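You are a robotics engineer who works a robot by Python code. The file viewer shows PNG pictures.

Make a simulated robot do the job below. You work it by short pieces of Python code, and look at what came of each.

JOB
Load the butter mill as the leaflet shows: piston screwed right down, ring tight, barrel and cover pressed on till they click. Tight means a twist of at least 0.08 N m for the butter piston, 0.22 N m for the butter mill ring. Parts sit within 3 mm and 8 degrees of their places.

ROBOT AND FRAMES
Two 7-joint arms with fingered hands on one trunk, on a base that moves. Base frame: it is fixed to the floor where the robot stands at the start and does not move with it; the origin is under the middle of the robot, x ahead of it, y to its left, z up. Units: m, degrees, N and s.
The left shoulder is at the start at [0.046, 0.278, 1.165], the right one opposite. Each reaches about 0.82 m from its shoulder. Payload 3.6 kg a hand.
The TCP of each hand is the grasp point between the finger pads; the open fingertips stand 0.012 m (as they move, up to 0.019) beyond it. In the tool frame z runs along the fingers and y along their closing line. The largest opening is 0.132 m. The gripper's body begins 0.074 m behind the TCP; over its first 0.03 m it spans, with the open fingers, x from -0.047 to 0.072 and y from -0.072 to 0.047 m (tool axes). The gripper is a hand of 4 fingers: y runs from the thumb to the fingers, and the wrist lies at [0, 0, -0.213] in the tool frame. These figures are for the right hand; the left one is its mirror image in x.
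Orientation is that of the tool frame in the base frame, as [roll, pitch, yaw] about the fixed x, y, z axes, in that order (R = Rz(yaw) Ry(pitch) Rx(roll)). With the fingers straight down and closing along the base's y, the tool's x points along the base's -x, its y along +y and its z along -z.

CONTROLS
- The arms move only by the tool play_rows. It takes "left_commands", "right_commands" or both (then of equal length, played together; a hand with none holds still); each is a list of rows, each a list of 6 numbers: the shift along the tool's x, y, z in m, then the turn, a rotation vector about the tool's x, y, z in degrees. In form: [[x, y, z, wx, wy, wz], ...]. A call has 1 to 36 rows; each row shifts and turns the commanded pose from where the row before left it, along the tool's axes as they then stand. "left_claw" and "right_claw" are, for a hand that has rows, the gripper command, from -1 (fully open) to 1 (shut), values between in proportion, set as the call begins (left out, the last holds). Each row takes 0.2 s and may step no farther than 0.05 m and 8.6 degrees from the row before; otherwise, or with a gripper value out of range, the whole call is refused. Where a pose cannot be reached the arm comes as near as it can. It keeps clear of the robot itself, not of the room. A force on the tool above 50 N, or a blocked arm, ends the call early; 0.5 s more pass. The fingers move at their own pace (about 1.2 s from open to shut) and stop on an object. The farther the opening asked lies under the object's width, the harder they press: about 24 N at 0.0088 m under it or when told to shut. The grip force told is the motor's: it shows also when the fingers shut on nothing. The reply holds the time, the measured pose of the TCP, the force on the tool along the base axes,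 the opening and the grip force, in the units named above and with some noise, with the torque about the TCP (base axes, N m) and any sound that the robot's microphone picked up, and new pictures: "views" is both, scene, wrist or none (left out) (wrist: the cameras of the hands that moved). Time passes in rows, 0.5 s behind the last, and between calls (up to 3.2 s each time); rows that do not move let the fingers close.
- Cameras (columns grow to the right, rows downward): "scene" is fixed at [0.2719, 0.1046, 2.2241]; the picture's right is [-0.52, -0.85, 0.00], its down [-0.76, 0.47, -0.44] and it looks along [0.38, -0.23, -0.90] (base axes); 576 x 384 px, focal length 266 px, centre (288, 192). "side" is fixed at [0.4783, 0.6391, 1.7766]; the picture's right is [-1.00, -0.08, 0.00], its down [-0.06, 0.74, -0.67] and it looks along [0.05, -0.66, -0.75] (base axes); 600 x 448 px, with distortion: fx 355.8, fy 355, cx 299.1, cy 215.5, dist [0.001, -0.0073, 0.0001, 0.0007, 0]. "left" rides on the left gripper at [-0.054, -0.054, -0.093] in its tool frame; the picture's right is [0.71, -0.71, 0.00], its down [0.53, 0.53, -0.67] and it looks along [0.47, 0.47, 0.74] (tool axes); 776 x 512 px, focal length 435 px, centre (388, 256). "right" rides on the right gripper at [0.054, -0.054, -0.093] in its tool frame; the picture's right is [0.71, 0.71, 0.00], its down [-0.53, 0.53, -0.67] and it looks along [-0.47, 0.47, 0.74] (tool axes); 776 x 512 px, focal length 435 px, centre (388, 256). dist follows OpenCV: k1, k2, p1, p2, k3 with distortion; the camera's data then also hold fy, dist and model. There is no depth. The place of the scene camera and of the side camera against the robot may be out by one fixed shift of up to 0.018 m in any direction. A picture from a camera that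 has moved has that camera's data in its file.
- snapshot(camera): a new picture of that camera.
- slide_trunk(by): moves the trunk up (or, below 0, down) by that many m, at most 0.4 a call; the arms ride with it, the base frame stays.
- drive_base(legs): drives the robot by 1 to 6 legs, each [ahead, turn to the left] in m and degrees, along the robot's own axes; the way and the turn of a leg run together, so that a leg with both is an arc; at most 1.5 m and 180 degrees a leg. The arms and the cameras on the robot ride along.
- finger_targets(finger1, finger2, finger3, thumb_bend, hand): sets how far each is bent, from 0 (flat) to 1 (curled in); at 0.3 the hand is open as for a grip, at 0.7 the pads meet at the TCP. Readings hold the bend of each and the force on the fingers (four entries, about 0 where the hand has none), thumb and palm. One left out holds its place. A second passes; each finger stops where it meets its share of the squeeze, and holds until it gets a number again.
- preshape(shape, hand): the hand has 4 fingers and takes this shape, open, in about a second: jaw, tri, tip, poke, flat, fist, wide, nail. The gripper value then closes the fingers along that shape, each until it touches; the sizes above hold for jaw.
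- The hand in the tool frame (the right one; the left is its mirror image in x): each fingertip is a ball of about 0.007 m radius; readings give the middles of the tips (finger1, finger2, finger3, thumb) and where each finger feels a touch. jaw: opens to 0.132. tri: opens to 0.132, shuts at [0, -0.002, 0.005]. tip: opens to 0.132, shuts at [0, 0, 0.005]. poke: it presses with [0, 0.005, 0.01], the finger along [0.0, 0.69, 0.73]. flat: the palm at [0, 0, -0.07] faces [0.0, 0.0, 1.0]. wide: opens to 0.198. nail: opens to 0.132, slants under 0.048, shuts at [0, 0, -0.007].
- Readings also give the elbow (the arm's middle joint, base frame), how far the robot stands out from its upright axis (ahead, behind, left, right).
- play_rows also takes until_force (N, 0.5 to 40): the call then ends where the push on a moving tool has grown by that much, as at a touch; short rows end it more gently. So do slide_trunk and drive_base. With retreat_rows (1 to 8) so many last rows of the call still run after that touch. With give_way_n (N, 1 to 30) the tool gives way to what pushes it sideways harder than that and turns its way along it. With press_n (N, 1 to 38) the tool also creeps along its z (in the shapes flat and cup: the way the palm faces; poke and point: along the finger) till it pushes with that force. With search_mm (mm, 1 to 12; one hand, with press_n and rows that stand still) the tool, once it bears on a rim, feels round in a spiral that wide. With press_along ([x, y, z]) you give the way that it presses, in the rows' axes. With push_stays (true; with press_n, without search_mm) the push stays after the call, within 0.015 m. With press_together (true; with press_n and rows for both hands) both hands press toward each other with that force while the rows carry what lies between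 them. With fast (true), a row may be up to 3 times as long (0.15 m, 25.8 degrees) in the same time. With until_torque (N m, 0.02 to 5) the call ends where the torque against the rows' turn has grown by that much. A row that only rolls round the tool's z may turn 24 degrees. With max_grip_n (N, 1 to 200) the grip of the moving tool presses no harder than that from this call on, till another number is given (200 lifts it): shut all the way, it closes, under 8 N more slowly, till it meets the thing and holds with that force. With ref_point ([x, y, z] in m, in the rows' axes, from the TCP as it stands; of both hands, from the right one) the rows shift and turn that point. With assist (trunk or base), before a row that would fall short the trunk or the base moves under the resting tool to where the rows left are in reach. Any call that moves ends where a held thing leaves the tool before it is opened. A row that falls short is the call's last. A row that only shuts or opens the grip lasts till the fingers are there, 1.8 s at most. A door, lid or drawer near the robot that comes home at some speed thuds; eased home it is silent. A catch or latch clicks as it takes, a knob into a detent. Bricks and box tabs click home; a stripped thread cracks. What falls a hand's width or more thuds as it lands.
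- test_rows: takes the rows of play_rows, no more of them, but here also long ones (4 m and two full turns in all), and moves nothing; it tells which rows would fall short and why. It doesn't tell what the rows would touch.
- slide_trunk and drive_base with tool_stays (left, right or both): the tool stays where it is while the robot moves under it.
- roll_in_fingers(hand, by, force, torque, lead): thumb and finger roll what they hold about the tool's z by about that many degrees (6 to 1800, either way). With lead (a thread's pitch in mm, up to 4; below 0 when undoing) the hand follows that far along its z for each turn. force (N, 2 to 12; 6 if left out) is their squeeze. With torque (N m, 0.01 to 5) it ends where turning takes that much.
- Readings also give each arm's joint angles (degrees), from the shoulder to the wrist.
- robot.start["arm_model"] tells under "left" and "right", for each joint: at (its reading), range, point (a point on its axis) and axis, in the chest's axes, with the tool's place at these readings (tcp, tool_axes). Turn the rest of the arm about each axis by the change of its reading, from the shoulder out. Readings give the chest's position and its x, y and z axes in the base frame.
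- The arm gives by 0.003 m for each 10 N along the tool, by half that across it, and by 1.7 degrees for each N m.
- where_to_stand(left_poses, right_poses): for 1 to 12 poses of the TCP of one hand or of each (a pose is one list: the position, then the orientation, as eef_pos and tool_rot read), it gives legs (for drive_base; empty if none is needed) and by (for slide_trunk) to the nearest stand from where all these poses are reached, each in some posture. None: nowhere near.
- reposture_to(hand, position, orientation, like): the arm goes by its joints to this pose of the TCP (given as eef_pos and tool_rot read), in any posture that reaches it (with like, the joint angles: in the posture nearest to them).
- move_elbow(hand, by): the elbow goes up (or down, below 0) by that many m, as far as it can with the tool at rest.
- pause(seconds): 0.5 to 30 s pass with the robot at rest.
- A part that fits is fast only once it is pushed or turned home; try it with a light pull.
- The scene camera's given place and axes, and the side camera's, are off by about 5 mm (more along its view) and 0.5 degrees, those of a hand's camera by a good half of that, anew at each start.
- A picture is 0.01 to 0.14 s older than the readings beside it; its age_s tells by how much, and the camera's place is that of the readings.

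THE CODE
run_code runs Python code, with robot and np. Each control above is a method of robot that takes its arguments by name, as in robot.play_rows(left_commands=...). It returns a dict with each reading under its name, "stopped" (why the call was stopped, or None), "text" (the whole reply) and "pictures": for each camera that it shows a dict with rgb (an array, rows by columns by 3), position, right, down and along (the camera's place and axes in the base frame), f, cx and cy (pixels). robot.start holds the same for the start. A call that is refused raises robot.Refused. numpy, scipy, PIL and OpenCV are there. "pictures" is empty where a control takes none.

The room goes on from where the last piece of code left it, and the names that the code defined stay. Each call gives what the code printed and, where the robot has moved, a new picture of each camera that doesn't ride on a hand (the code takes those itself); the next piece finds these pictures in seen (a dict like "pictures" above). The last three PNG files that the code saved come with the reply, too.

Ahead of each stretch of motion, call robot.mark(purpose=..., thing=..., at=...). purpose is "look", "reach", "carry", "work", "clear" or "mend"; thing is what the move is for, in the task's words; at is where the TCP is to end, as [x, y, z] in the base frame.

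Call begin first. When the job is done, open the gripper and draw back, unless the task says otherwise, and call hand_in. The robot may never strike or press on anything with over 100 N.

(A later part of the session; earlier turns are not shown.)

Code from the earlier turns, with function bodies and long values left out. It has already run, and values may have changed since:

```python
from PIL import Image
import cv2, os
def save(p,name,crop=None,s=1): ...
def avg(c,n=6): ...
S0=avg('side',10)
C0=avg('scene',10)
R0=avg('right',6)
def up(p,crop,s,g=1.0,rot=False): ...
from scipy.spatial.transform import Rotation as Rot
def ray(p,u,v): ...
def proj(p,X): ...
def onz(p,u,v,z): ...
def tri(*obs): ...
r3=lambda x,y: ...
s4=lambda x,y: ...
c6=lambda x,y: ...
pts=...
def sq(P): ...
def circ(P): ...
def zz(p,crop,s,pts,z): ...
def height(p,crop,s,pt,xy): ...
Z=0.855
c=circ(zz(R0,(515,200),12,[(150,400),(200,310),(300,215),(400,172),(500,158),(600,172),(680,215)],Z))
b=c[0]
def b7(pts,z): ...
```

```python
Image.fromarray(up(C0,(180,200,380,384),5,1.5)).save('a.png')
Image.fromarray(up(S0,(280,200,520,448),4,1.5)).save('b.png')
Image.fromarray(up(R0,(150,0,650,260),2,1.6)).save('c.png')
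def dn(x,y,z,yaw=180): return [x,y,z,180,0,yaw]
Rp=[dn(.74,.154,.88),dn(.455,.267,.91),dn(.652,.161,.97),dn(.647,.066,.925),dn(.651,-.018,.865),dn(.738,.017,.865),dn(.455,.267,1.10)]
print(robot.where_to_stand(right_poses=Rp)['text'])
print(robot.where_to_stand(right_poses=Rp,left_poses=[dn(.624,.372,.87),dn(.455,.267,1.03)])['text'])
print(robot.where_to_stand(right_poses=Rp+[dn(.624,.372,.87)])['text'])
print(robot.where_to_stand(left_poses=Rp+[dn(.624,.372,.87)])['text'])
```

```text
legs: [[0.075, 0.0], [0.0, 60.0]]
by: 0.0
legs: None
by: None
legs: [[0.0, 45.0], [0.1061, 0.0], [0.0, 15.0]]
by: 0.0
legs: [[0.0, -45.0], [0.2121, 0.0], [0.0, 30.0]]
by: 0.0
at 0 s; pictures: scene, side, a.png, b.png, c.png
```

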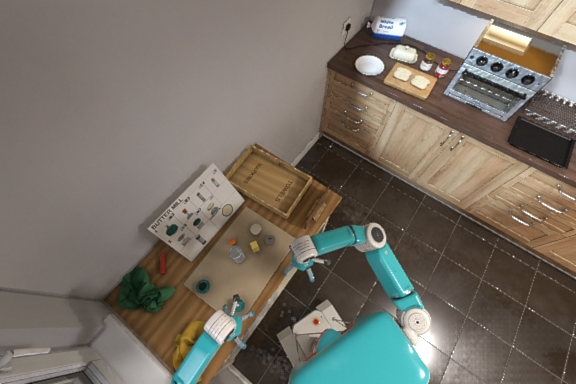

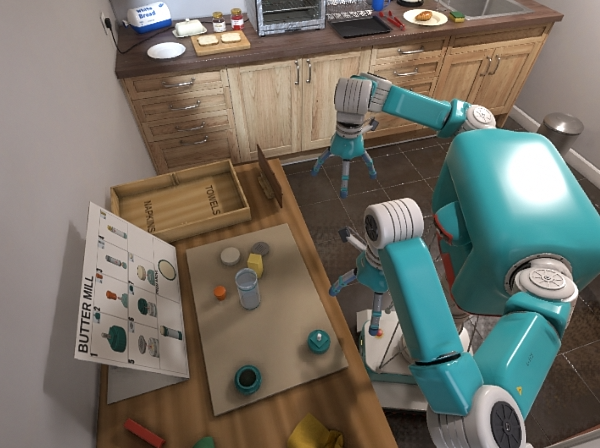

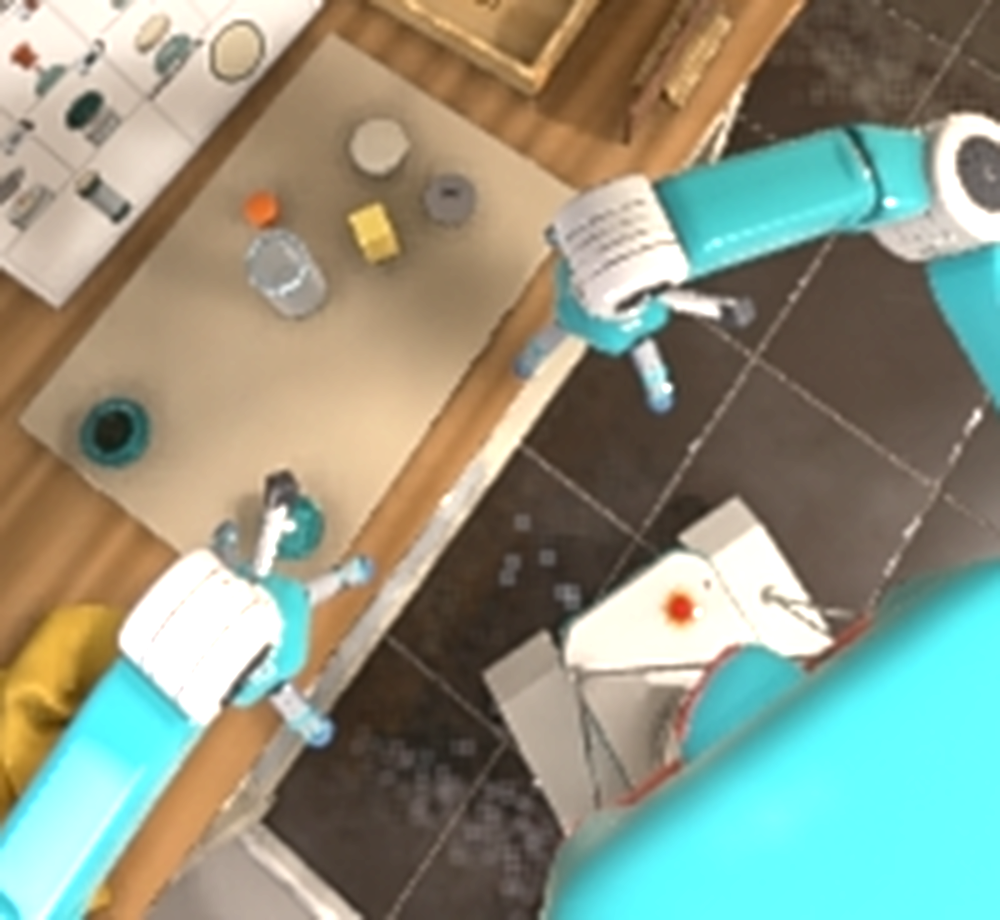

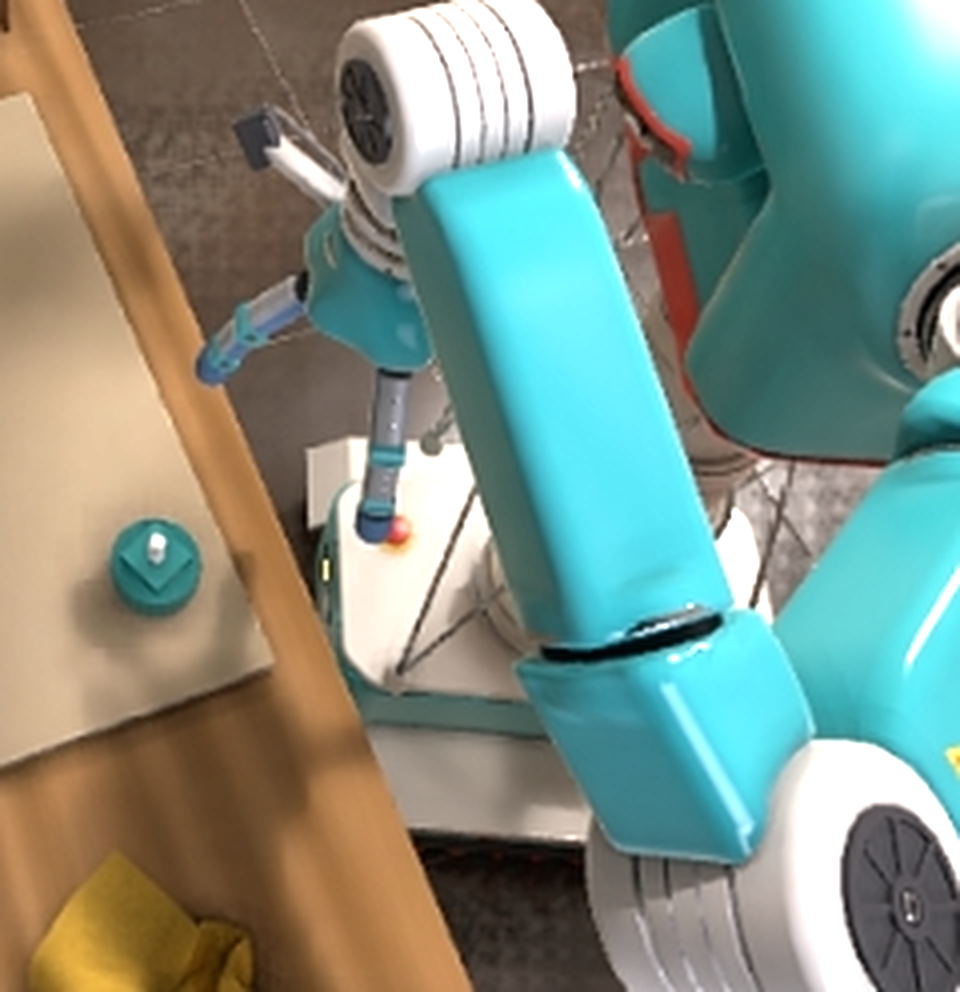

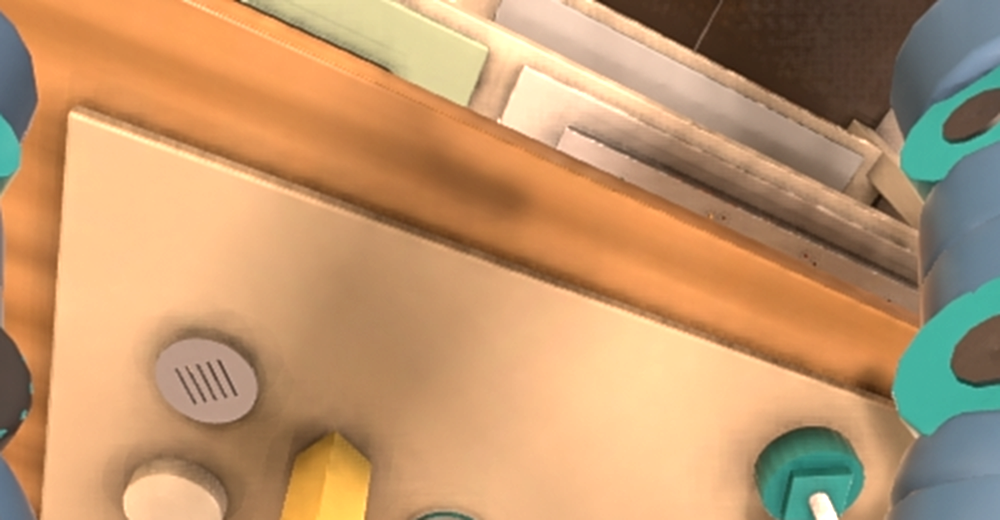

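```python
hd=np.radians(24.2); n_=np.array([np.cos(hd),np.sin(hd),0]); t_=np.array([-np.sin(hd),np.cos(hd),0])
nt=lambda X:np.array([X@n_,X@t_,X[2]])
print('edge',[nt(x) for x in zz(S0,(280,200),4,[(20,0),(470,990),(300,620)],.851)],[nt(x) for x in zz(R0,(150,0),2,[(180,0),(915,325)],.851)])
print('estop',tri((C0,180+680/5,200+608/5),(S0,280+398/4,200+530/4)))
print('corner',tri((C0,180+738/5,200+497/5),(S0,280+308/4,200+448/4)))
for z in (.1,.2): print(zz(C0,(180,200),5,[(738,497),(484,675),(600,600)],z))
print('leaf top L',nt(tri(s4(60,672),c6(45,470))[0]),'R',nt(tri(s4(122,45),c6(443,78))[0]),'bot R',nt(tri(s4(463,229),c6(628,302))[0]))
print('cab foot',[nt(x) for x in zz(C0,(180,200),5,[(520,440),(385,635),(260,820)],0.0)])
print('sign',nt(tri(s4(888,70),c6(993,470))[0]), 'tray',nt(tri(s4(755,68),c6(885,385))[0]))
AM=robot.start['arm_model']
def fk(h,q,full=False):
    m=AM[h];R=np.eye(3);T=np.zeros(3);Ps=[];As=[]
    for i in range(7):
        a=np.array(m['axis'][i]);a/=np.linalg.norm(a);p=np.array(m['point'][i])
        Ps.append(R@p+T);As.append(R@a)
        Ri=Rot.from_rotvec(a*np.radians(q[i]-m['at'][i])).as_matrix()
        T=T+R@(p-Ri@p);R=R@Ri
    X=R@np.array(m['tcp'])+T;M=R@np.array(m['tool_axes']).T
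    return (X,M,np.array(Ps),np.array(As)) if full else (X,M)
for h in('left','right'):
    X,M=fk(h,AM[h]['at']);Cx=np.array(robot.start['chest axes']).T
    print(Cx@X+robot.start['chest position'],Cx@M)
    X,M,Ps,As=fk(h,[0,0,0,2,0,0,0],True);print(Ps,X)
```

```text
edge [array([ 0.4435, -0.4794,  0.851 ]), array([0.4472, 0.3282, 0.851 ]), array([0.4473, 0.113 , 0.851 ])] [array([ 0.4107, -0.3248,  0.851 ]), array([0.4262, 0.0607, 0.851 ])]
estop (array([ 0.1774, -0.0593,  0.2365]), [np.float64(5.5), np.float64(5.5)])
corner (array([ 0.2509, -0.2329,  0.0748]), [np.float64(2.9), np.float64(2.9)])
[array([ 0.2538, -0.2299,  0.1   ]), array([0.2509, 0.2101, 0.1   ]), array([0.2453, 0.0195, 0.1   ])]
[array([ 0.2547, -0.2142,  0.2   ]), array([0.2519, 0.2052, 0.2   ]), array([0.2466, 0.0235, 0.2   ])]
leaf top L [1.0077 0.0211 1.1117] R [ 0.9906 -0.3964  1.1153] bot R [ 0.8433 -0.3943  0.8537]
cab foot [array([ 0.4584, -0.2062,  0.    ]), array([0.4687, 0.1338, 0.    ]), array([0.474 , 0.4194, 0.    ])]
sign [ 0.4682 -0.4469  0.8543] tray [ 0.5845 -0.4456  0.8998]
[0.3591 0.2804 1.1455] [[-1.0001  0.     -0.    ]
 [ 0.      1.      0.    ]
 [-0.      0.     -1.0001]]
[[ 0.0189  0.2145  0.0015]
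 [ 0.0189  0.2826  0.0015]
 [ 0.0189  0.2826 -0.0921]
 [ 0.0484  0.2826 -0.3104]
 [ 0.0225  0.2826 -0.4035]
 [ 0.0295  0.2826 -0.5993]
 [ 0.0315  0.2826 -0.6542]] [ 0.0372  0.2826 -0.812 ]
[ 0.4146 -0.0434  1.1696] [[-1.      0.0002 -0.0007]
 [ 0.0002  1.      0.0001]
 [ 0.0007  0.0001 -1.    ]]
[[ 0.0189 -0.2146  0.0015]
 [ 0.0188 -0.2826  0.0015]
 [ 0.0189 -0.2826 -0.0921]
 [ 0.0484 -0.2826 -0.3105]
 [ 0.0225 -0.2826 -0.4036]
 [ 0.0295 -0.2825 -0.5993]
 [ 0.0315 -0.2826 -0.6543]] [ 0.0371 -0.2826 -0.8121]
at 0 s; pictures: none, as the robot has not moved
```

```python
L0=avg('left',4)
Image.fromarray(up(L0,(0,0,776,512),1.6,1.5)).save('a.png')
Image.fromarray(up(C0,(0,260,280,384),4.5,1.5)).save('b.png')
print('skirting floor',[nt(onz(L0,u,v,0)) for u,v in [(381,72),(484,116)]])
print('table corner',nt(onz(L0,297,268,.851)),nt(onz(L0,402,2,.851)))
print('scene table left', [nt(onz(C0,u,v,.851)) for u,v in [(104,301),(170,372)]])
```

```text
skirting floor [array([0.3375, 0.4388, 0.    ]), array([0.0081, 0.45  , 0.    ])]
table corner [0.4446 0.4168 0.851 ] [0.4319 0.1051 0.851 ]
scene table left [array([1.0745, 0.3998, 0.851 ]), array([0.6067, 0.4259, 0.851 ])]
at 0 s; pictures: a.png, b.png
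```

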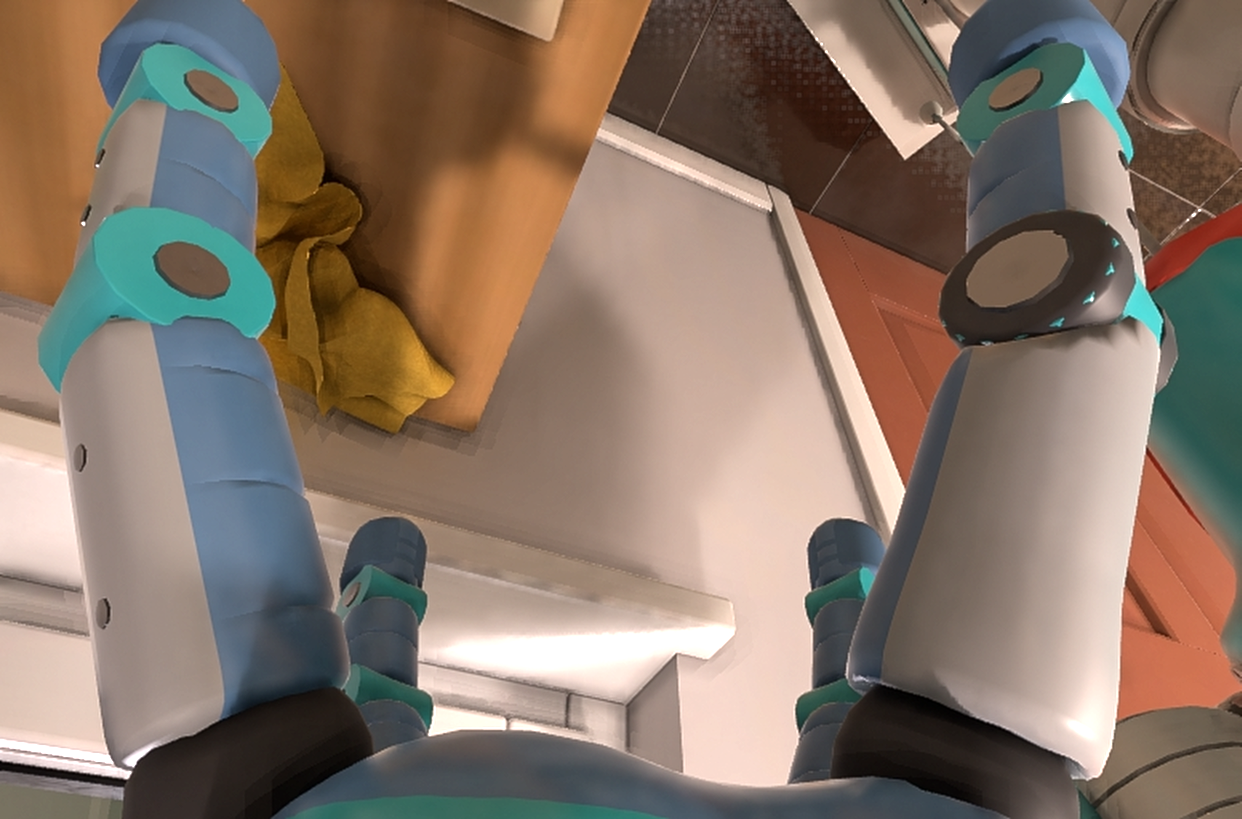

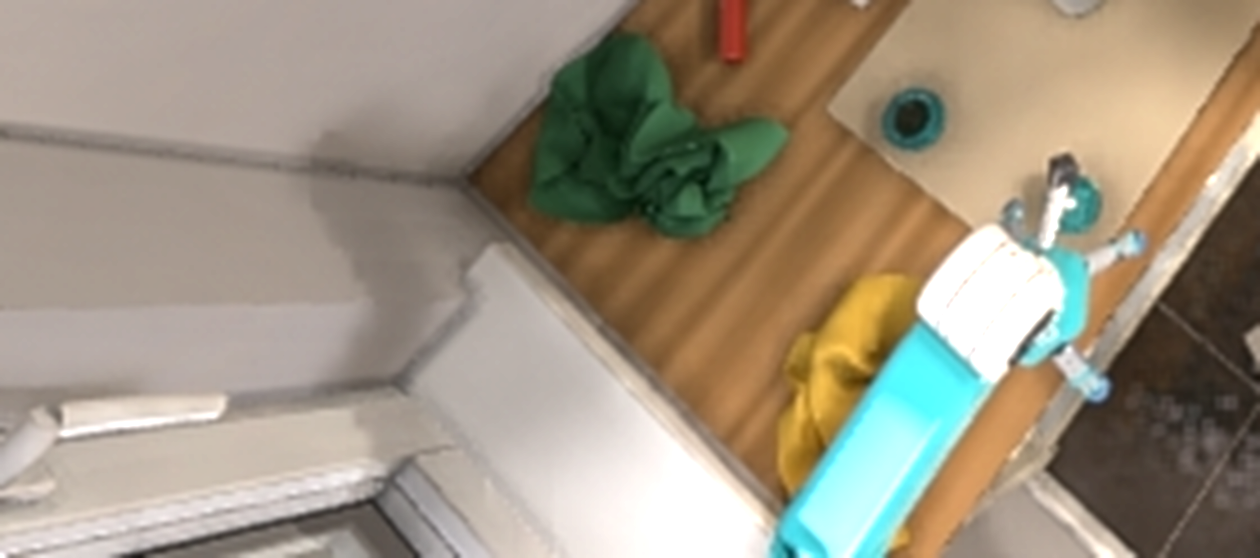

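```python
OBJ=dict(base=(.455,.267),ring=(.624,.372),barrel=(.652,.161),piston=(.740,.154),butter=(.647,.066),disc=(.651,-.018),cover=(.738,.017))
def stand(n,t,h): 
    p=n*n_+t*t_; return p[0],p[1],h
def rel(st,X):
    a=np.radians(st[2]);d=np.array(X[:2])-st[:2]
    return np.array([d[0]*np.cos(a)+d[1]*np.sin(a),-d[0]*np.sin(a)+d[1]*np.cos(a)])
def Rof(rpy): return Rot.from_euler('xyz',rpy,degrees=True)
def Rz_axis(z,yhint):
    z=np.array(z,float);z/=np.linalg.norm(z);y=np.array(yhint,float);y-=z*(y@z);y/=np.linalg.norm(y)
    return Rot.from_matrix(np.c_[np.cross(y,z),y,z])
for st in [stand(.125,-.22,10),stand(.14,-.24,17),stand(.10,-.18,0)]:
    print('stand',np.round(st,3))
    for k,v in OBJ.items():
        r=rel(st,v); print('  ',k,r,round(np.linalg.norm(r-[.025,.2826]),3),round(np.linalg.norm(r-[.025,-.2826]),3))
    b=rel(st,OBJ['base'])
    Lp=[dn(*rel(st,OBJ[k]),z) for k,z in [('piston',.88),('piston',1.0),('cover',.865),('ring',.87),('disc',.865),('base',.91),('base',1.10)]]
    print(robot.where_to_stand(left_poses=Lp)['text'])
    for az in (50,65,80):
      for pit in (0,15):
        z=[np.cos(np.radians(az)),np.sin(np.radians(az)),-np.tan(np.radians(pit))]
        R=Rz_axis(z,[0,0,1])*Rot.from_euler('z',45,degrees=True)
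        print(az,pit,robot.where_to_stand(right_poses=[[*b,.93,*R.as_euler('xyz',degrees=True)]])['text'].replace('\n',' '))
for x in (.58,.6,.62,.64,.66,.7,.75):
    print(x,robot.where_to_stand(right_poses=[dn(x,-.28,.87)])['text'].replace('\n',' '))
```

```text
stand [ 0.204 -0.149 10.   ]
   base [0.3193 0.3665] 0.306 0.713
   ring [0.504  0.4406] 0.504 0.867
   barrel [0.4949 0.2279] 0.473 0.694
   piston [0.5804 0.2058] 0.561 0.74
   butter [0.4735 0.1353] 0.472 0.613
   disc [0.4628 0.0518] 0.495 0.551
   cover [0.5546 0.0712] 0.57 0.637
legs: [[0.075, 0.0]]
by: 0.0
50 0 legs: [[0.0, -90.0], [-0.15, 0.0], [0.0, 105.0]] by: 0.0
50 15 legs: [[0.0, -45.0], [-0.1061, 0.0], [0.0, 60.0]] by: 0.0
65 0 legs: [[0.0, -90.0], [-0.15, 0.0], [0.0, 90.0]] by: 0.0
65 15 legs: [[0.0, -90.0], [-0.075, 0.0], [0.0, 90.0]] by: -0.1
80 0 legs: [[0.0, -90.0], [-0.075, 0.0], [0.0, 90.0]] by: -0.1
80 15 legs: [[0.0, -90.0], [-0.075, 0.0], [0.0, 90.0]] by: 0.0
stand [ 0.226 -0.162 17.   ]
   base [0.3442 0.3429] 0.325 0.702
   ring [0.5365 0.3939] 0.523 0.848
   barrel [0.5016 0.1839] 0.487 0.667
   piston [0.5837 0.1515] 0.574 0.708
   butter [0.469  0.0945] 0.482 0.583
   disc [0.4483 0.013 ] 0.502 0.516
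   cover [0.5417 0.021 ] 0.579 0.599
legs: [[0.0, -45.0], [0.1061, 0.0], [0.0, 45.0]]
by: 0.0
50 0 legs: [[0.0, -90.0], [-0.15, 0.0], [0.0, 90.0]] by: -0.1
50 15 legs: [[0.0, -90.0], [-0.15, 0.0], [0.0, 90.0]] by: 0.0
65 0 legs: [[0.0, -90.0], [-0.15, 0.0], [0.0, 90.0]] by: 0.0
65 15 legs: [[0.0, -90.0], [-0.075, 0.0], [0.0, 90.0]] by: 0.0
80 0 legs: [[0.0, 45.0], [0.1061, 0.0], [0.0, -45.0]] by: 0.0
80 15 legs: [[0.0, -90.0], [-0.075, 0.0], [0.0, 90.0]] by: 0.0
stand [ 0.165 -0.123  0.   ]
   base [0.29   0.3902] 0.286 0.723
   ring [0.459  0.4952] 0.483 0.891
   barrel [0.487  0.2842] 0.462 0.731
   piston [0.575  0.2772] 0.55 0.785
   butter [0.482  0.1892] 0.466 0.657
   disc [0.486  0.1052] 0.494 0.602
   cover [0.573  0.1402] 0.566 0.692
legs: [[0.0, -15.0]]
by: 0.0
50 0 legs: [[0.0, -45.0], [-0.1061, 0.0], [0.0, 60.0]] by: -0.2
50 15 legs: [[0.0, -45.0], [-0.1061, 0.0], [0.0, 60.0]] by: 0.0
65 0 legs: [[0.0, -90.0], [-0.15, 0.0], [0.0, 90.0]] by: -0.2
65 15 legs: [[0.0, -90.0], [-0.15, 0.0], [0.0, 90.0]] by: 0.0
80 0 legs: [[0.0, -90.0], [-0.15, 0.0], [0.0, 90.0]] by: 0.0
80 15 legs: [[0.0, -90.0], [-0.075, 0.0], [0.0, 90.0]] by: -0.1
0.58 legs: [[0.075, 0.0]] by: 0.0
0.6 legs: [[0.075, 0.0]] by: 0.0
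0.62 legs: [[0.0, -26.6], [0.1677, 0.0], [0.0, 26.6]] by: 0.0
0.64 legs: [[0.0, -26.6], [0.1677, 0.0], [0.0, 26.6]] by: 0.0
0.66 legs: [[0.0, -26.6], [0.1677, 0.0], [0.0, 26.6]] by: 0.0
0.7 legs: [[0.15, 0.0], [0.0, 15.0]] by: 0.0
0.75 legs: [[0.15, 0.0], [0.0, 15.0]] by: -0.1
at 0 s; pictures: scene, side
```

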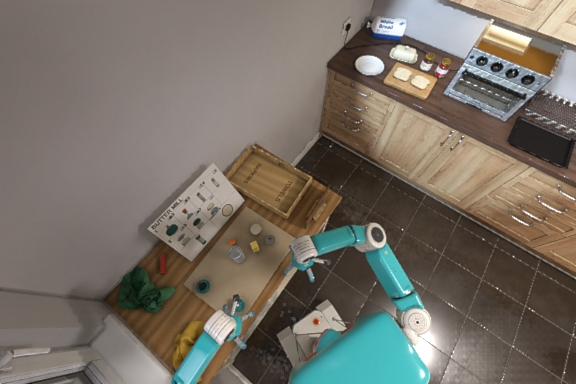

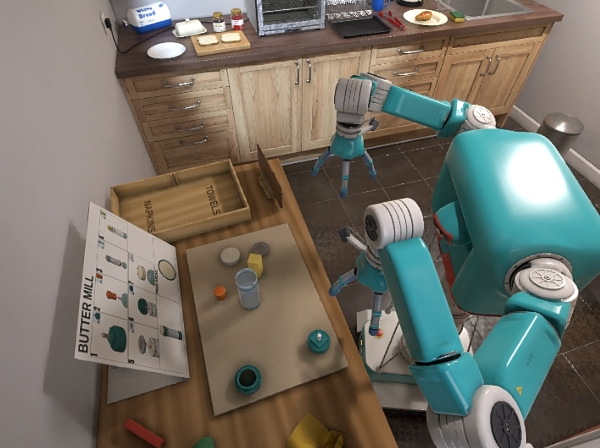

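```python
from scipy.spatial.transform import Slerp
ST=dict(robot.start)
def pose(h,r=None):
    r=r or ST
    return np.array(r[h+'_eef_pos'],float),Rof(r[h+'_tool_rot'])
def rows_from(poses):
    out=[]
    for (p0,R0_),(p1,R1_) in zip(poses[:-1],poses[1:]):
        out.append([*R0_.inv().apply(p1-p0),*np.degrees((R0_.inv()*R1_).as_rotvec())])
    return [[float(x) for x in r] for r in out]
def line(a,b,step=.04,dang=8,n=None):
    n=n or int(max(1,np.ceil(np.linalg.norm(b[0]-a[0])/step),np.ceil(np.degrees((a[1].inv()*b[1]).magnitude())/dang)))
    s=Slerp([0,1],Rot.concatenate([a[1],b[1]]))
    return [(a[0]+(b[0]-a[0])*i/n,s(i/n)) for i in range(1,n+1)]
def D(yaw): return Rof([180,0,yaw])
def P(x,y,z,R): return (np.array([x,y,z],float),R)
a=pose('left')
ps=[a,P(.5,.28,.87,D(180))]+[P(x,.28,.87,D(180)) for x in np.arange(.56,.70,.01)]
r=robot.test_rows(left_commands=rows_from(ps));print(r)
```

```text
{'stopped': None, 'text': 'left hand would fall short: row 11, 12, 13, 14, 15 (row 11: the arm is stretched; short by 0.005 m and 0.0 degrees; no clear posture reaches the last pose from here; it does with the base 0.1 m ahead and 0.0 to the left; it does with the tool turned by [0.0, -30.0, 0.0] degrees about the base axes; with assist the robot looks for a place from which the rows are in reach)\nleft fingertips at the last pose, as now bent (base frame): [[0.762, 0.281, 0.867], [0.689, 0.354, 0.867], [0.616, 0.281, 0.867], [0.689, 0.208, 0.867]]', 'left hand would fall short': 'row 11, 12, 13, 14, 15 (row 11: the arm is stretched; short by 0.005 m and 0.0 degrees; no clear posture reaches the last pose from here; it does with the base 0.1 m ahead and 0.0 to the left; it does with the tool turned by [0.0, -30.0, 0.0] degrees about the base axes; with assist the robot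 looks for a place from which the rows are in reach)', 'left fingertips at the last pose, as now bent (base frame)': [[0.762, 0.281, 0.867], [0.689, 0.354, 0.867], [0.616, 0.281, 0.867], [0.689, 0.208, 0.867]], 'pictures': {}}
at 0 s; pictures: scene, side
```

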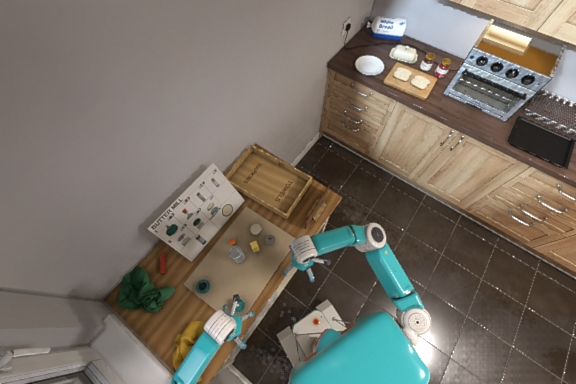

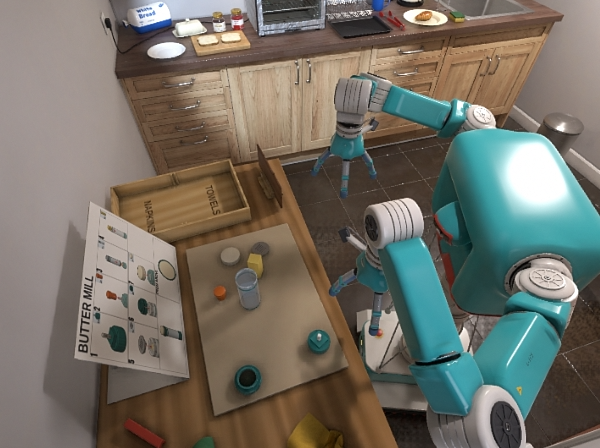

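```python
def brief(r): 
    return ' | '.join(l for l in r['text'].split('\n') if 'fingertips at' not in l)[:420]
aL=pose('left');aR=pose('right')
def holder(az,pit,roll):
    z=[np.cos(np.radians(az)),np.sin(np.radians(az)),-np.tan(np.radians(pit))]
    return Rz_axis(z,[0,0,1])*Rot.from_euler('z',roll,degrees=True)
for roll in (45,135,225,315):
    R=holder(60,10,roll); print(roll,'cam offset',R.apply([.054,-.054,0]),np.degrees((aR[1].inv()*R).magnitude()))
for b in [(.30,.36),(.338,.293),(.36,.24)]:
  for az in (45,60,75):
    for roll in (45,135,225,315):
        R=holder(az,10,roll); p=np.array([*b,.935])
        pr=[aR,(np.array([.38,-.05,1.0]),R),(p-R.apply([0,0,.1]),R),(p,R)]
        pl=[aL,P(b[0],b[1],1.15,D(180)),P(b[0],b[1],1.1,D(180)),P(b[0],b[1],1.02,D(180))]
        print(b,az,roll,brief(robot.test_rows(left_commands=rows_from(pl),right_commands=rows_from(pr)))[:200])
```

```text
45 cam offset [-0.0661  0.0382  0.    ] 105.16847924583732
135 cam offset [0.0066 0.0115 0.0752] 168.4859009019706
225 cam offset [ 0.0661 -0.0382  0.    ] 124.48454223545727
315 cam offset [-0.0066 -0.0115 -0.0752] 81.25521098530652
(0.3, 0.36) 45 45 right hand would fall short: row 2, 3 (row 2: the arm would meet the robot's body; short by 0.214 m and 0.0 degrees; no clear posture reaches the last pose from here; with assist the robot looks for a
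(0.3, 0.36) 45 135 right hand would fall short: row 2, 3 (row 2: the arm would meet the robot's body; short by 0.22 m and 0.0 degrees; no clear posture reaches the last pose from here; with assist the robot looks for a 
(0.3, 0.36) 45 225 right hand would fall short: row 1, 2, 3 (row 1: joint 4 at its end (1 is at the shoulder); short by 0.056 m and 38.0 degrees; no clear posture reaches the last pose from here; with assist the robot l
(0.3, 0.36) 45 315 right hand would fall short: row 1, 2, 3 (row 1: joint 4 at its end (1 is at the shoulder); short by 0.041 m and 19.0 degrees; no clear posture reaches the last pose from here; with assist the robot l
(0.3, 0.36) 60 45 right hand would fall short: row 2, 3 (row 2: the arm would meet the robot's body; short by 0.11 m and 0.0 degrees; no clear posture reaches the last pose from here; with assist the robot looks for a 
(0.3, 0.36) 60 135 right hand would fall short: row 2, 3 (row 2: the arm would meet the robot's body; short by 0.115 m and 0.0 degrees; no clear posture reaches the last pose from here; with assist the robot looks for a
(0.3, 0.36) 60 225 right hand would fall short: row 1, 2, 3 (row 1: the arm would meet the robot's body; short by 0.051 m and 37.0 degrees; no clear posture reaches the last pose from here; with assist the robot looks f
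(0.3, 0.36) 60 315 right hand would fall short: row 2, 3 (row 2: the arm would meet the robot's body; short by 0.116 m and 0.0 degrees; no clear posture reaches the last pose from here; with assist the robot looks for a
(0.3, 0.36) 75 45 right hand would fall short: row 3 (row 3: the arm would meet the robot's body; short by 0.041 m and 0.0 degrees; no clear posture reaches the last pose from here; with assist the robot looks for a pl
(0.3, 0.36) 75 135 right hand would fall short: row 3 (row 3: the arm would meet the robot's body; short by 0.05 m and 0.0 degrees; the last pose is in reach with the trunk moved by -0.35 m; with assist the robot looks 
(0.3, 0.36) 75 225 right hand would fall short: row 3 (row 3: the arm would meet the robot's body; short by 0.046 m and 0.0 degrees; the last pose is in reach with the trunk moved by -0.35 m; with assist the robot looks
(0.3, 0.36) 75 315 right hand would fall short: row 3 (row 3: the arm would meet the robot's body; short by 0.05 m and 0.0 degrees; no clear posture reaches the last pose from here; with assist the robot looks for a pla
(0.338, 0.293) 45 45 right hand would fall short: row 2, 3 (row 2: the arm would meet the robot's body; short by 0.13 m and 0.0 degrees; no clear posture reaches the last pose from here; it does with the tool turned by [2
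(0.338, 0.293) 45 135 right hand would fall short: row 2, 3 (row 2: the arm would meet the robot's body; short by 0.138 m and 0.0 degrees; the last pose is in reach with the trunk moved by -0.4 m; with assist the robot loo
(0.338, 0.293) 45 225 right hand would fall short: row 1, 2, 3 (row 1: joint 4 at its end (1 is at the shoulder); short by 0.056 m and 38.0 degrees; no clear posture reaches the last pose from here; it does with the tool t
(0.338, 0.293) 45 315 right hand would fall short: row 1, 2, 3 (row 1: joint 4 at its end (1 is at the shoulder); short by 0.041 m and 19.0 degrees; no clear posture reaches the last pose from here; it does with the tool t
(0.338, 0.293) 60 45 right hand would fall short: row 3 (row 3: the arm would meet the robot's body; short by 0.009 m and 0.0 degrees; another posture of the arm reaches the last pose; with assist the robot looks for a pl
(0.338, 0.293) 60 135 every row is in reach
(0.338, 0.293) 60 225 right hand would fall short: row 1, 2 (row 1: the arm would meet the robot's body; short by 0.051 m and 37.0 degrees; another posture of the arm reaches the last pose; with assist the robot looks for 
(0.338, 0.293) 60 315 every row is in reach
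(0.338, 0.293) 75 45 every row is in reach
(0.338, 0.293) 75 135 every row is in reach
(0.338, 0.293) 75 225 every row is in reach
(0.338, 0.293) 75 315 every row is in reach
(0.36, 0.24) 45 45 right hand would fall short: row 2, 3 (row 2: the arm would meet the robot's body; short by 0.063 m and 0.0 degrees; another posture of the arm reaches the last pose; with assist the robot looks for a
(0.36, 0.24) 45 135 right hand would fall short: row 2, 3 (row 2: the arm would meet the robot's body; short by 0.069 m and 0.0 degrees; another posture of the arm reaches the last pose; with assist the robot looks for a
(0.36, 0.24) 45 225 right hand would fall short: row 1, 2, 3 (row 1: joint 4 at its end (1 is at the shoulder); short by 0.056 m and 38.0 degrees; another posture of the arm reaches the last pose; with assist the robot l
(0.36, 0.24) 45 315 right hand would fall short: row 1, 2, 3 (row 1: joint 4 at its end (1 is at the shoulder); short by 0.041 m and 19.0 degrees; another posture of the arm reaches the last pose; with assist the robot l
(0.36, 0.24) 60 45 every row is in reach
(0.36, 0.24) 60 135 every row is in reach
(0.36, 0.24) 60 225 right hand would fall short: row 1, 2, 3 (row 1: the arm would meet the robot's body; short by 0.051 m and 37.0 degrees; another posture of the arm reaches the last pose; with assist the robot looks f
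(0.36, 0.24) 60 315 every row is in reach
(0.36, 0.24) 75 45 every row is in reach
(0.36, 0.24) 75 135 every row is in reach
(0.36, 0.24) 75 225 every row is in reach
(0.36, 0.24) 75 315 every row is in reach
at 0 s; pictures: scene, side
```

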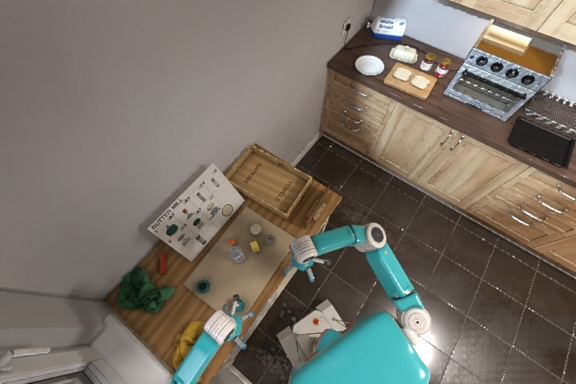

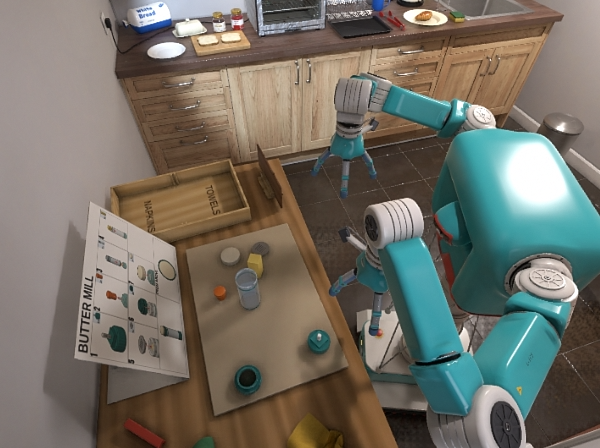

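```python
from scipy.optimize import minimize
def sim(legs,s0=(0,0,0)):
    x,y,a=s0;a=np.radians(a);out=[]
    for d,t in legs:
        for i in range(30):
            da=np.radians(t)/30; x+=d/30*np.cos(a+da/2);y+=d/30*np.sin(a+da/2);a+=da;out.append((x,y,a))
    return np.array(out)
def ext(tr):
    m=[];w=[]
    for x,y,a in tr:
        R=np.array([[np.cos(a),-np.sin(a)],[np.sin(a),np.cos(a)]])
        c=np.array([[.252,.225],[.252,-.225],[-.25,.225],[-.25,-.225]])@R.T+[x,y]
        m.append((c@n_[:2]).max()); e=R@[.248,.51]+[x,y]; w.append(e@t_[:2])
    return np.array(m),np.array(w)
goal=stand(.143,-.20,17);print(goal)
for nl in (2,3):
  best=None
  for k in range(6):
    x0=np.array([[.05,-.6],[.15,.8],[.05,.1]][:nl]).ravel()*(1+.3*np.random.randn(2*nl))
    L=lambda v:[(v[2*i],np.degrees(v[2*i+1])) for i in range(nl)]
    cons=[{'type':'eq','fun':lambda v:sim(L(v))[-1]-[goal[0],goal[1],np.radians(goal[2])]},{'type':'ineq','fun':lambda v:.424-ext(sim(L(v)))[0]}]
    r=minimize(lambda v:sum(np.hypot(v[2*i],.33*v[2*i+1]) for i in range(nl)),x0,constraints=cons,method='SLSQP')
    if r.success and (best is None or r.fun<best.fun): best=r
  if best is not None:
    e=ext(sim(L(best.x)));print(nl,best.fun,np.round(L(best.x),3),e[0].max(),e[1].max())
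```

```text
(np.float64(0.21241778338094958), np.float64(-0.1238050293951097), 17)
2 1.0293496231920385 [[  0.024 -75.96 ]
 [  0.251  92.96 ]] 0.42400000008556077 0.3435980619807011
3 0.7839287891609041 [[ -0.087 -30.128]
 [  0.179 -14.555]
 [  0.167  61.683]] 0.42399999075209815 0.35704990913414764
at 0 s; pictures: none, as the robot has not moved
```

```python
for z in (0,.1,.2):
    print(z,[nt(x) for x in zz(R0,(150,0),2,[(592,0),(850,130),(850,122),(890,110)],z)],[nt(x) for x in zz(C0,(180,200),5,[(520,440),(385,635),(275,795)],z)])
goal=stand(.128,-.17,11);print(goal)
for nl,lb in ((2,0),(3,0),(3,-1)):
  best=None
  for k in range(8):
    x0=np.array([[.05,-.6],[.15,.8],[.05,.1]][:nl]).ravel()*(1+.3*np.random.randn(2*nl))
    L=lambda v:[(v[2*i],np.degrees(v[2*i+1])) for i in range(nl)]
    cons=[{'type':'eq','fun':lambda v:sim(L(v))[-1]-[goal[0],goal[1],np.radians(goal[2])]},{'type':'ineq','fun':lambda v:.426-ext(sim(L(v)))[0]}]
    r=minimize(lambda v:sum(np.hypot(v[2*i],.33*v[2*i+1]) for i in range(nl)),x0,constraints=cons,bounds=[(lb,1),(-2,2)]*nl,method='SLSQP')
    if r.success and (best is None or r.fun<best.fun): best=r
  if best is not None:
    e=ext(sim(L(best.x)));print(nl,best.fun,np.round(L(best.x),3),e[0].max(),e[1].max())
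```

```text
0 [array([ 0.4745, -0.0112,  0.    ]), array([0.4908, 0.3953, 0.    ]), array([0.4819, 0.3886, 0.    ]), array([0.4492, 0.4302, 0.    ])] [array([ 0.4584, -0.2062,  0.    ]), array([0.4687, 0.1338, 0.    ]), array([0.4755, 0.3841, 0.    ])]
0.1 [array([ 0.4599, -0.0293,  0.1   ]), array([0.4749, 0.3449, 0.1   ]), array([0.4667, 0.3388, 0.1   ]), array([0.4366, 0.3771, 0.1   ])] [array([ 0.4508, -0.1977,  0.1   ]), array([0.4608, 0.1271, 0.1   ]), array([0.4672, 0.3661, 0.1   ])]
0.2 [array([ 0.4453, -0.0475,  0.2   ]), array([0.459 , 0.2945, 0.2   ]), array([0.4515, 0.2889, 0.2   ]), array([0.424 , 0.3239, 0.2   ])] [array([ 0.4433, -0.1891,  0.2   ]), array([0.4528, 0.1203, 0.2   ]), array([0.4589, 0.3481, 0.2   ])]
(np.float64(0.18643829062311834), np.float64(-0.10259027141756513), 11)
2 0.8713619365504932 [[  0.041 -66.652]
 [  0.188  77.652]] 0.4260000000134778 0.34579068471785623
3 0.8593768065077514 [[  0.083 -66.278]
 [  0.129  70.759]
 [  0.017   6.518]] 0.4259999999002434 0.34528629148102785
3 0.6619282342598334 [[ -0.066 -27.729]
 [  0.163 -11.424]
 [  0.122  50.153]] 0.42600000016927714 0.3573702662984714
at 0 s; pictures: none, as the robot has not moved
```

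```python
def upd(r):
    global ST
    ST={**ST,**{k:v for k,v in r.items()}}; return r
def show(r,h='left'):
    print('stopped:',r.get('stopped'))
    for l in r['text'].split('\n'):
        o='right' if h=='left' else 'left'
        if h!='both' and l.startswith(o+'_'): continue
        if l.startswith(('stands out','trunk travel','chest axes')): continue
        print(l)
robot.mark(purpose='reach',thing='butter piston',at=[0.487,0.24,1.143])
r=upd(robot.drive_base(legs=[[-0.066,-27.7],[0.163,-11.4],[0.122,50.1]]));show(r,'both')
L1=avg('left',4);R1=avg('right',4)
save(L1,'a.png',s=1.5);save(R1,'b.png',s=1.5)
```

```text
stopped: None
clock: 5.7
left_eef_pos: [0.5056, 0.2117, 1.1438]
left_tool_rot: [179.9, -0.1, -169.9]
left_ft_force: [0.0, -1.2, -0.3]
left_ft_torque: [0.0, 0.0, -0.01]
left_grip_width: 0.1321
left_gripper_force: 0.1
left_shape: jaw
left_bend: [0.3, 0.3, 0.3, 0.3]
left_finger forces: [0.0, 0.0, 0.0, 0.1, 0.0, 0.0]
left_fingertips: [[-0.0729, -0.0001, 0.0047], [-0.0005, 0.0728, 0.005], [0.0733, 0.0004, 0.0057], [0.0001, -0.0729, 0.0051]]
left_joint angles: [81.7, 71.4, -38.7, 115.9, -66.2, 115.2, -20.2]
left_elbow: [0.3487, 0.4178, 1.2264]
right_eef_pos: [0.6165, -0.0979, 1.1676]
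right_tool_rot: [-180.0, -0.2, -169.9]
right_ft_force: [-1.0, 0.2, 0.1]
right_ft_torque: [0.01, -0.01, 0.0]
right_grip_width: 0.1316
right_gripper_force: 0.1
right_shape: jaw
right_bend: [0.3, 0.3, 0.3, 0.3]
right_finger forces: [0.0, 0.1, 0.0, 0.0, 0.1, 0.0]
right_fingertips: [[0.0714, -0.0007, 0.005], [0.0006, 0.0724, 0.0057], [-0.0722, 0.0002, 0.0051], [0.0004, -0.073, 0.0059]]
right_joint angles: [101.9, 29.6, -50.5, 84.1, 101.9, -115.2, -8.9]
right_elbow: [0.5951, -0.3577, 1.2566]
robot x, y, heading: [0.2012, -0.13, 10.2]
chest position: [0.2065, -0.1262, 1.1481]
at 6 s; pictures: scene, side, a.png, b.png
```

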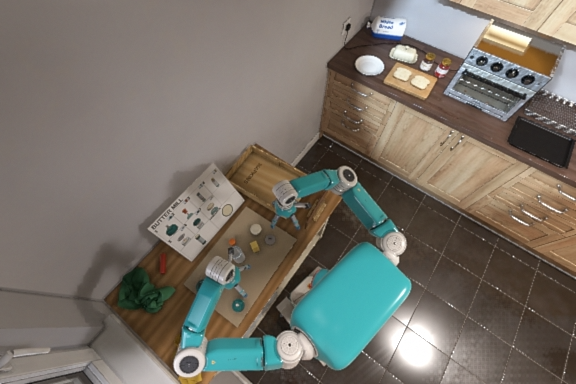

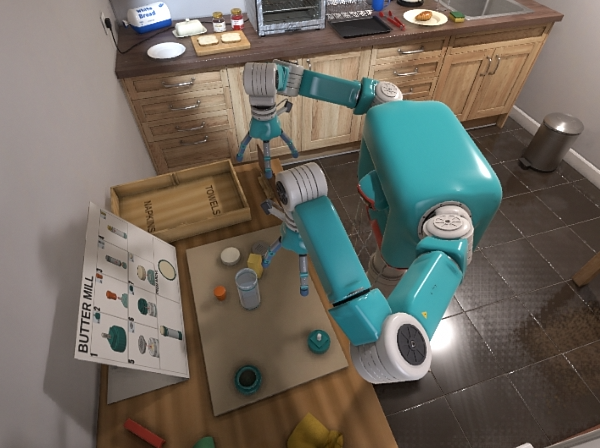

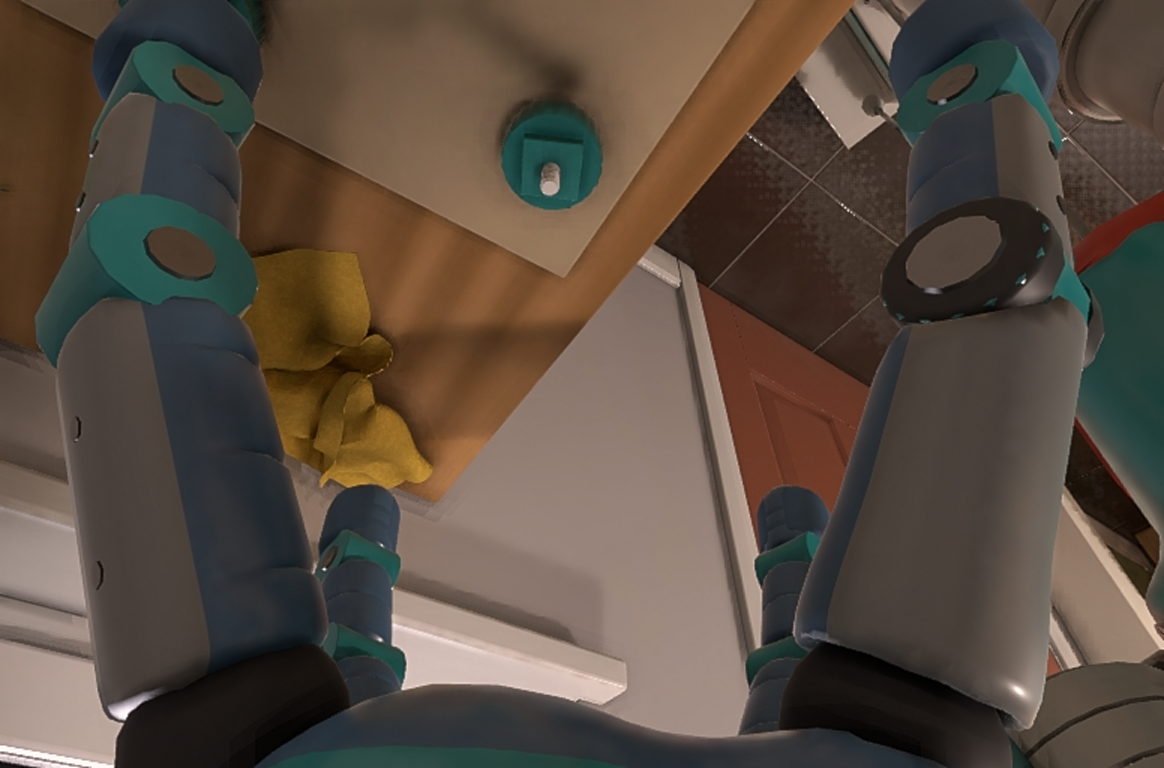

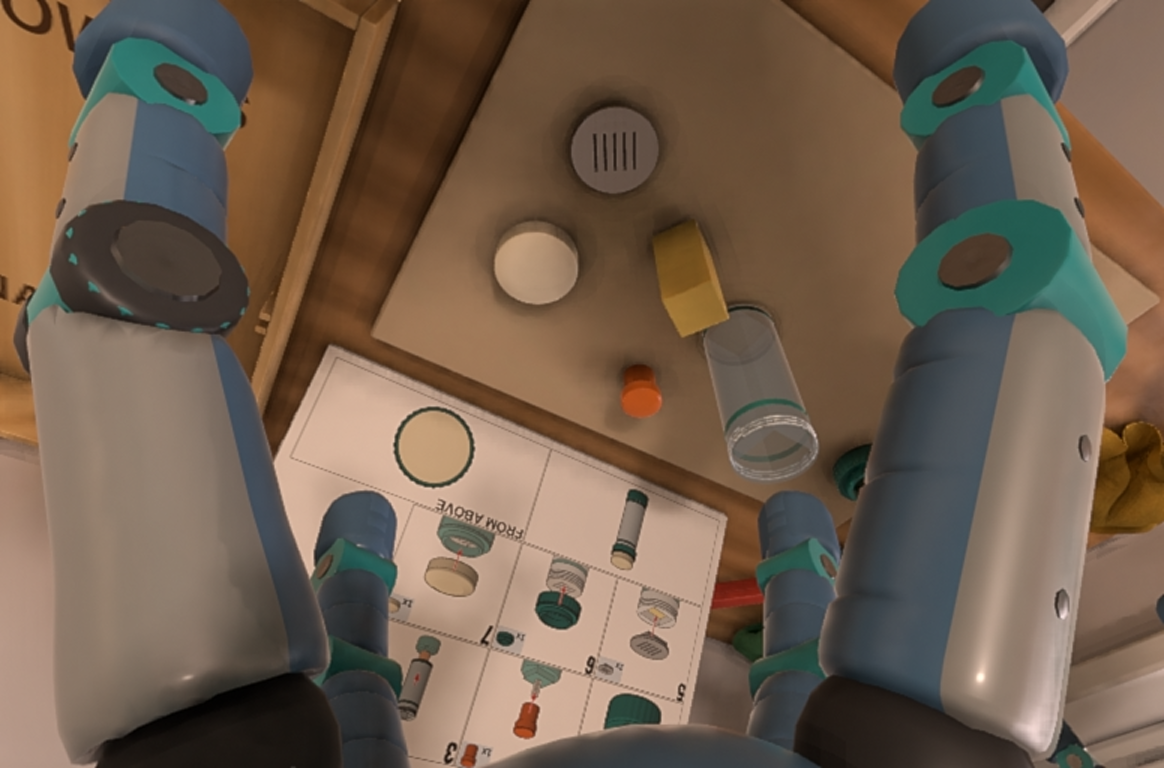

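```python
Image.fromarray(up(R1,(250,320,490,512),5,1.2,True)).save('a.png')
Image.fromarray(up(R1,(400,140,560,330),6,1.6)).save('b.png')
Image.fromarray(up(L1,(325,60,410,145),11,1.6)).save('c.png')
```

```text
at 6 s; pictures: a.png, b.png, c.png
```

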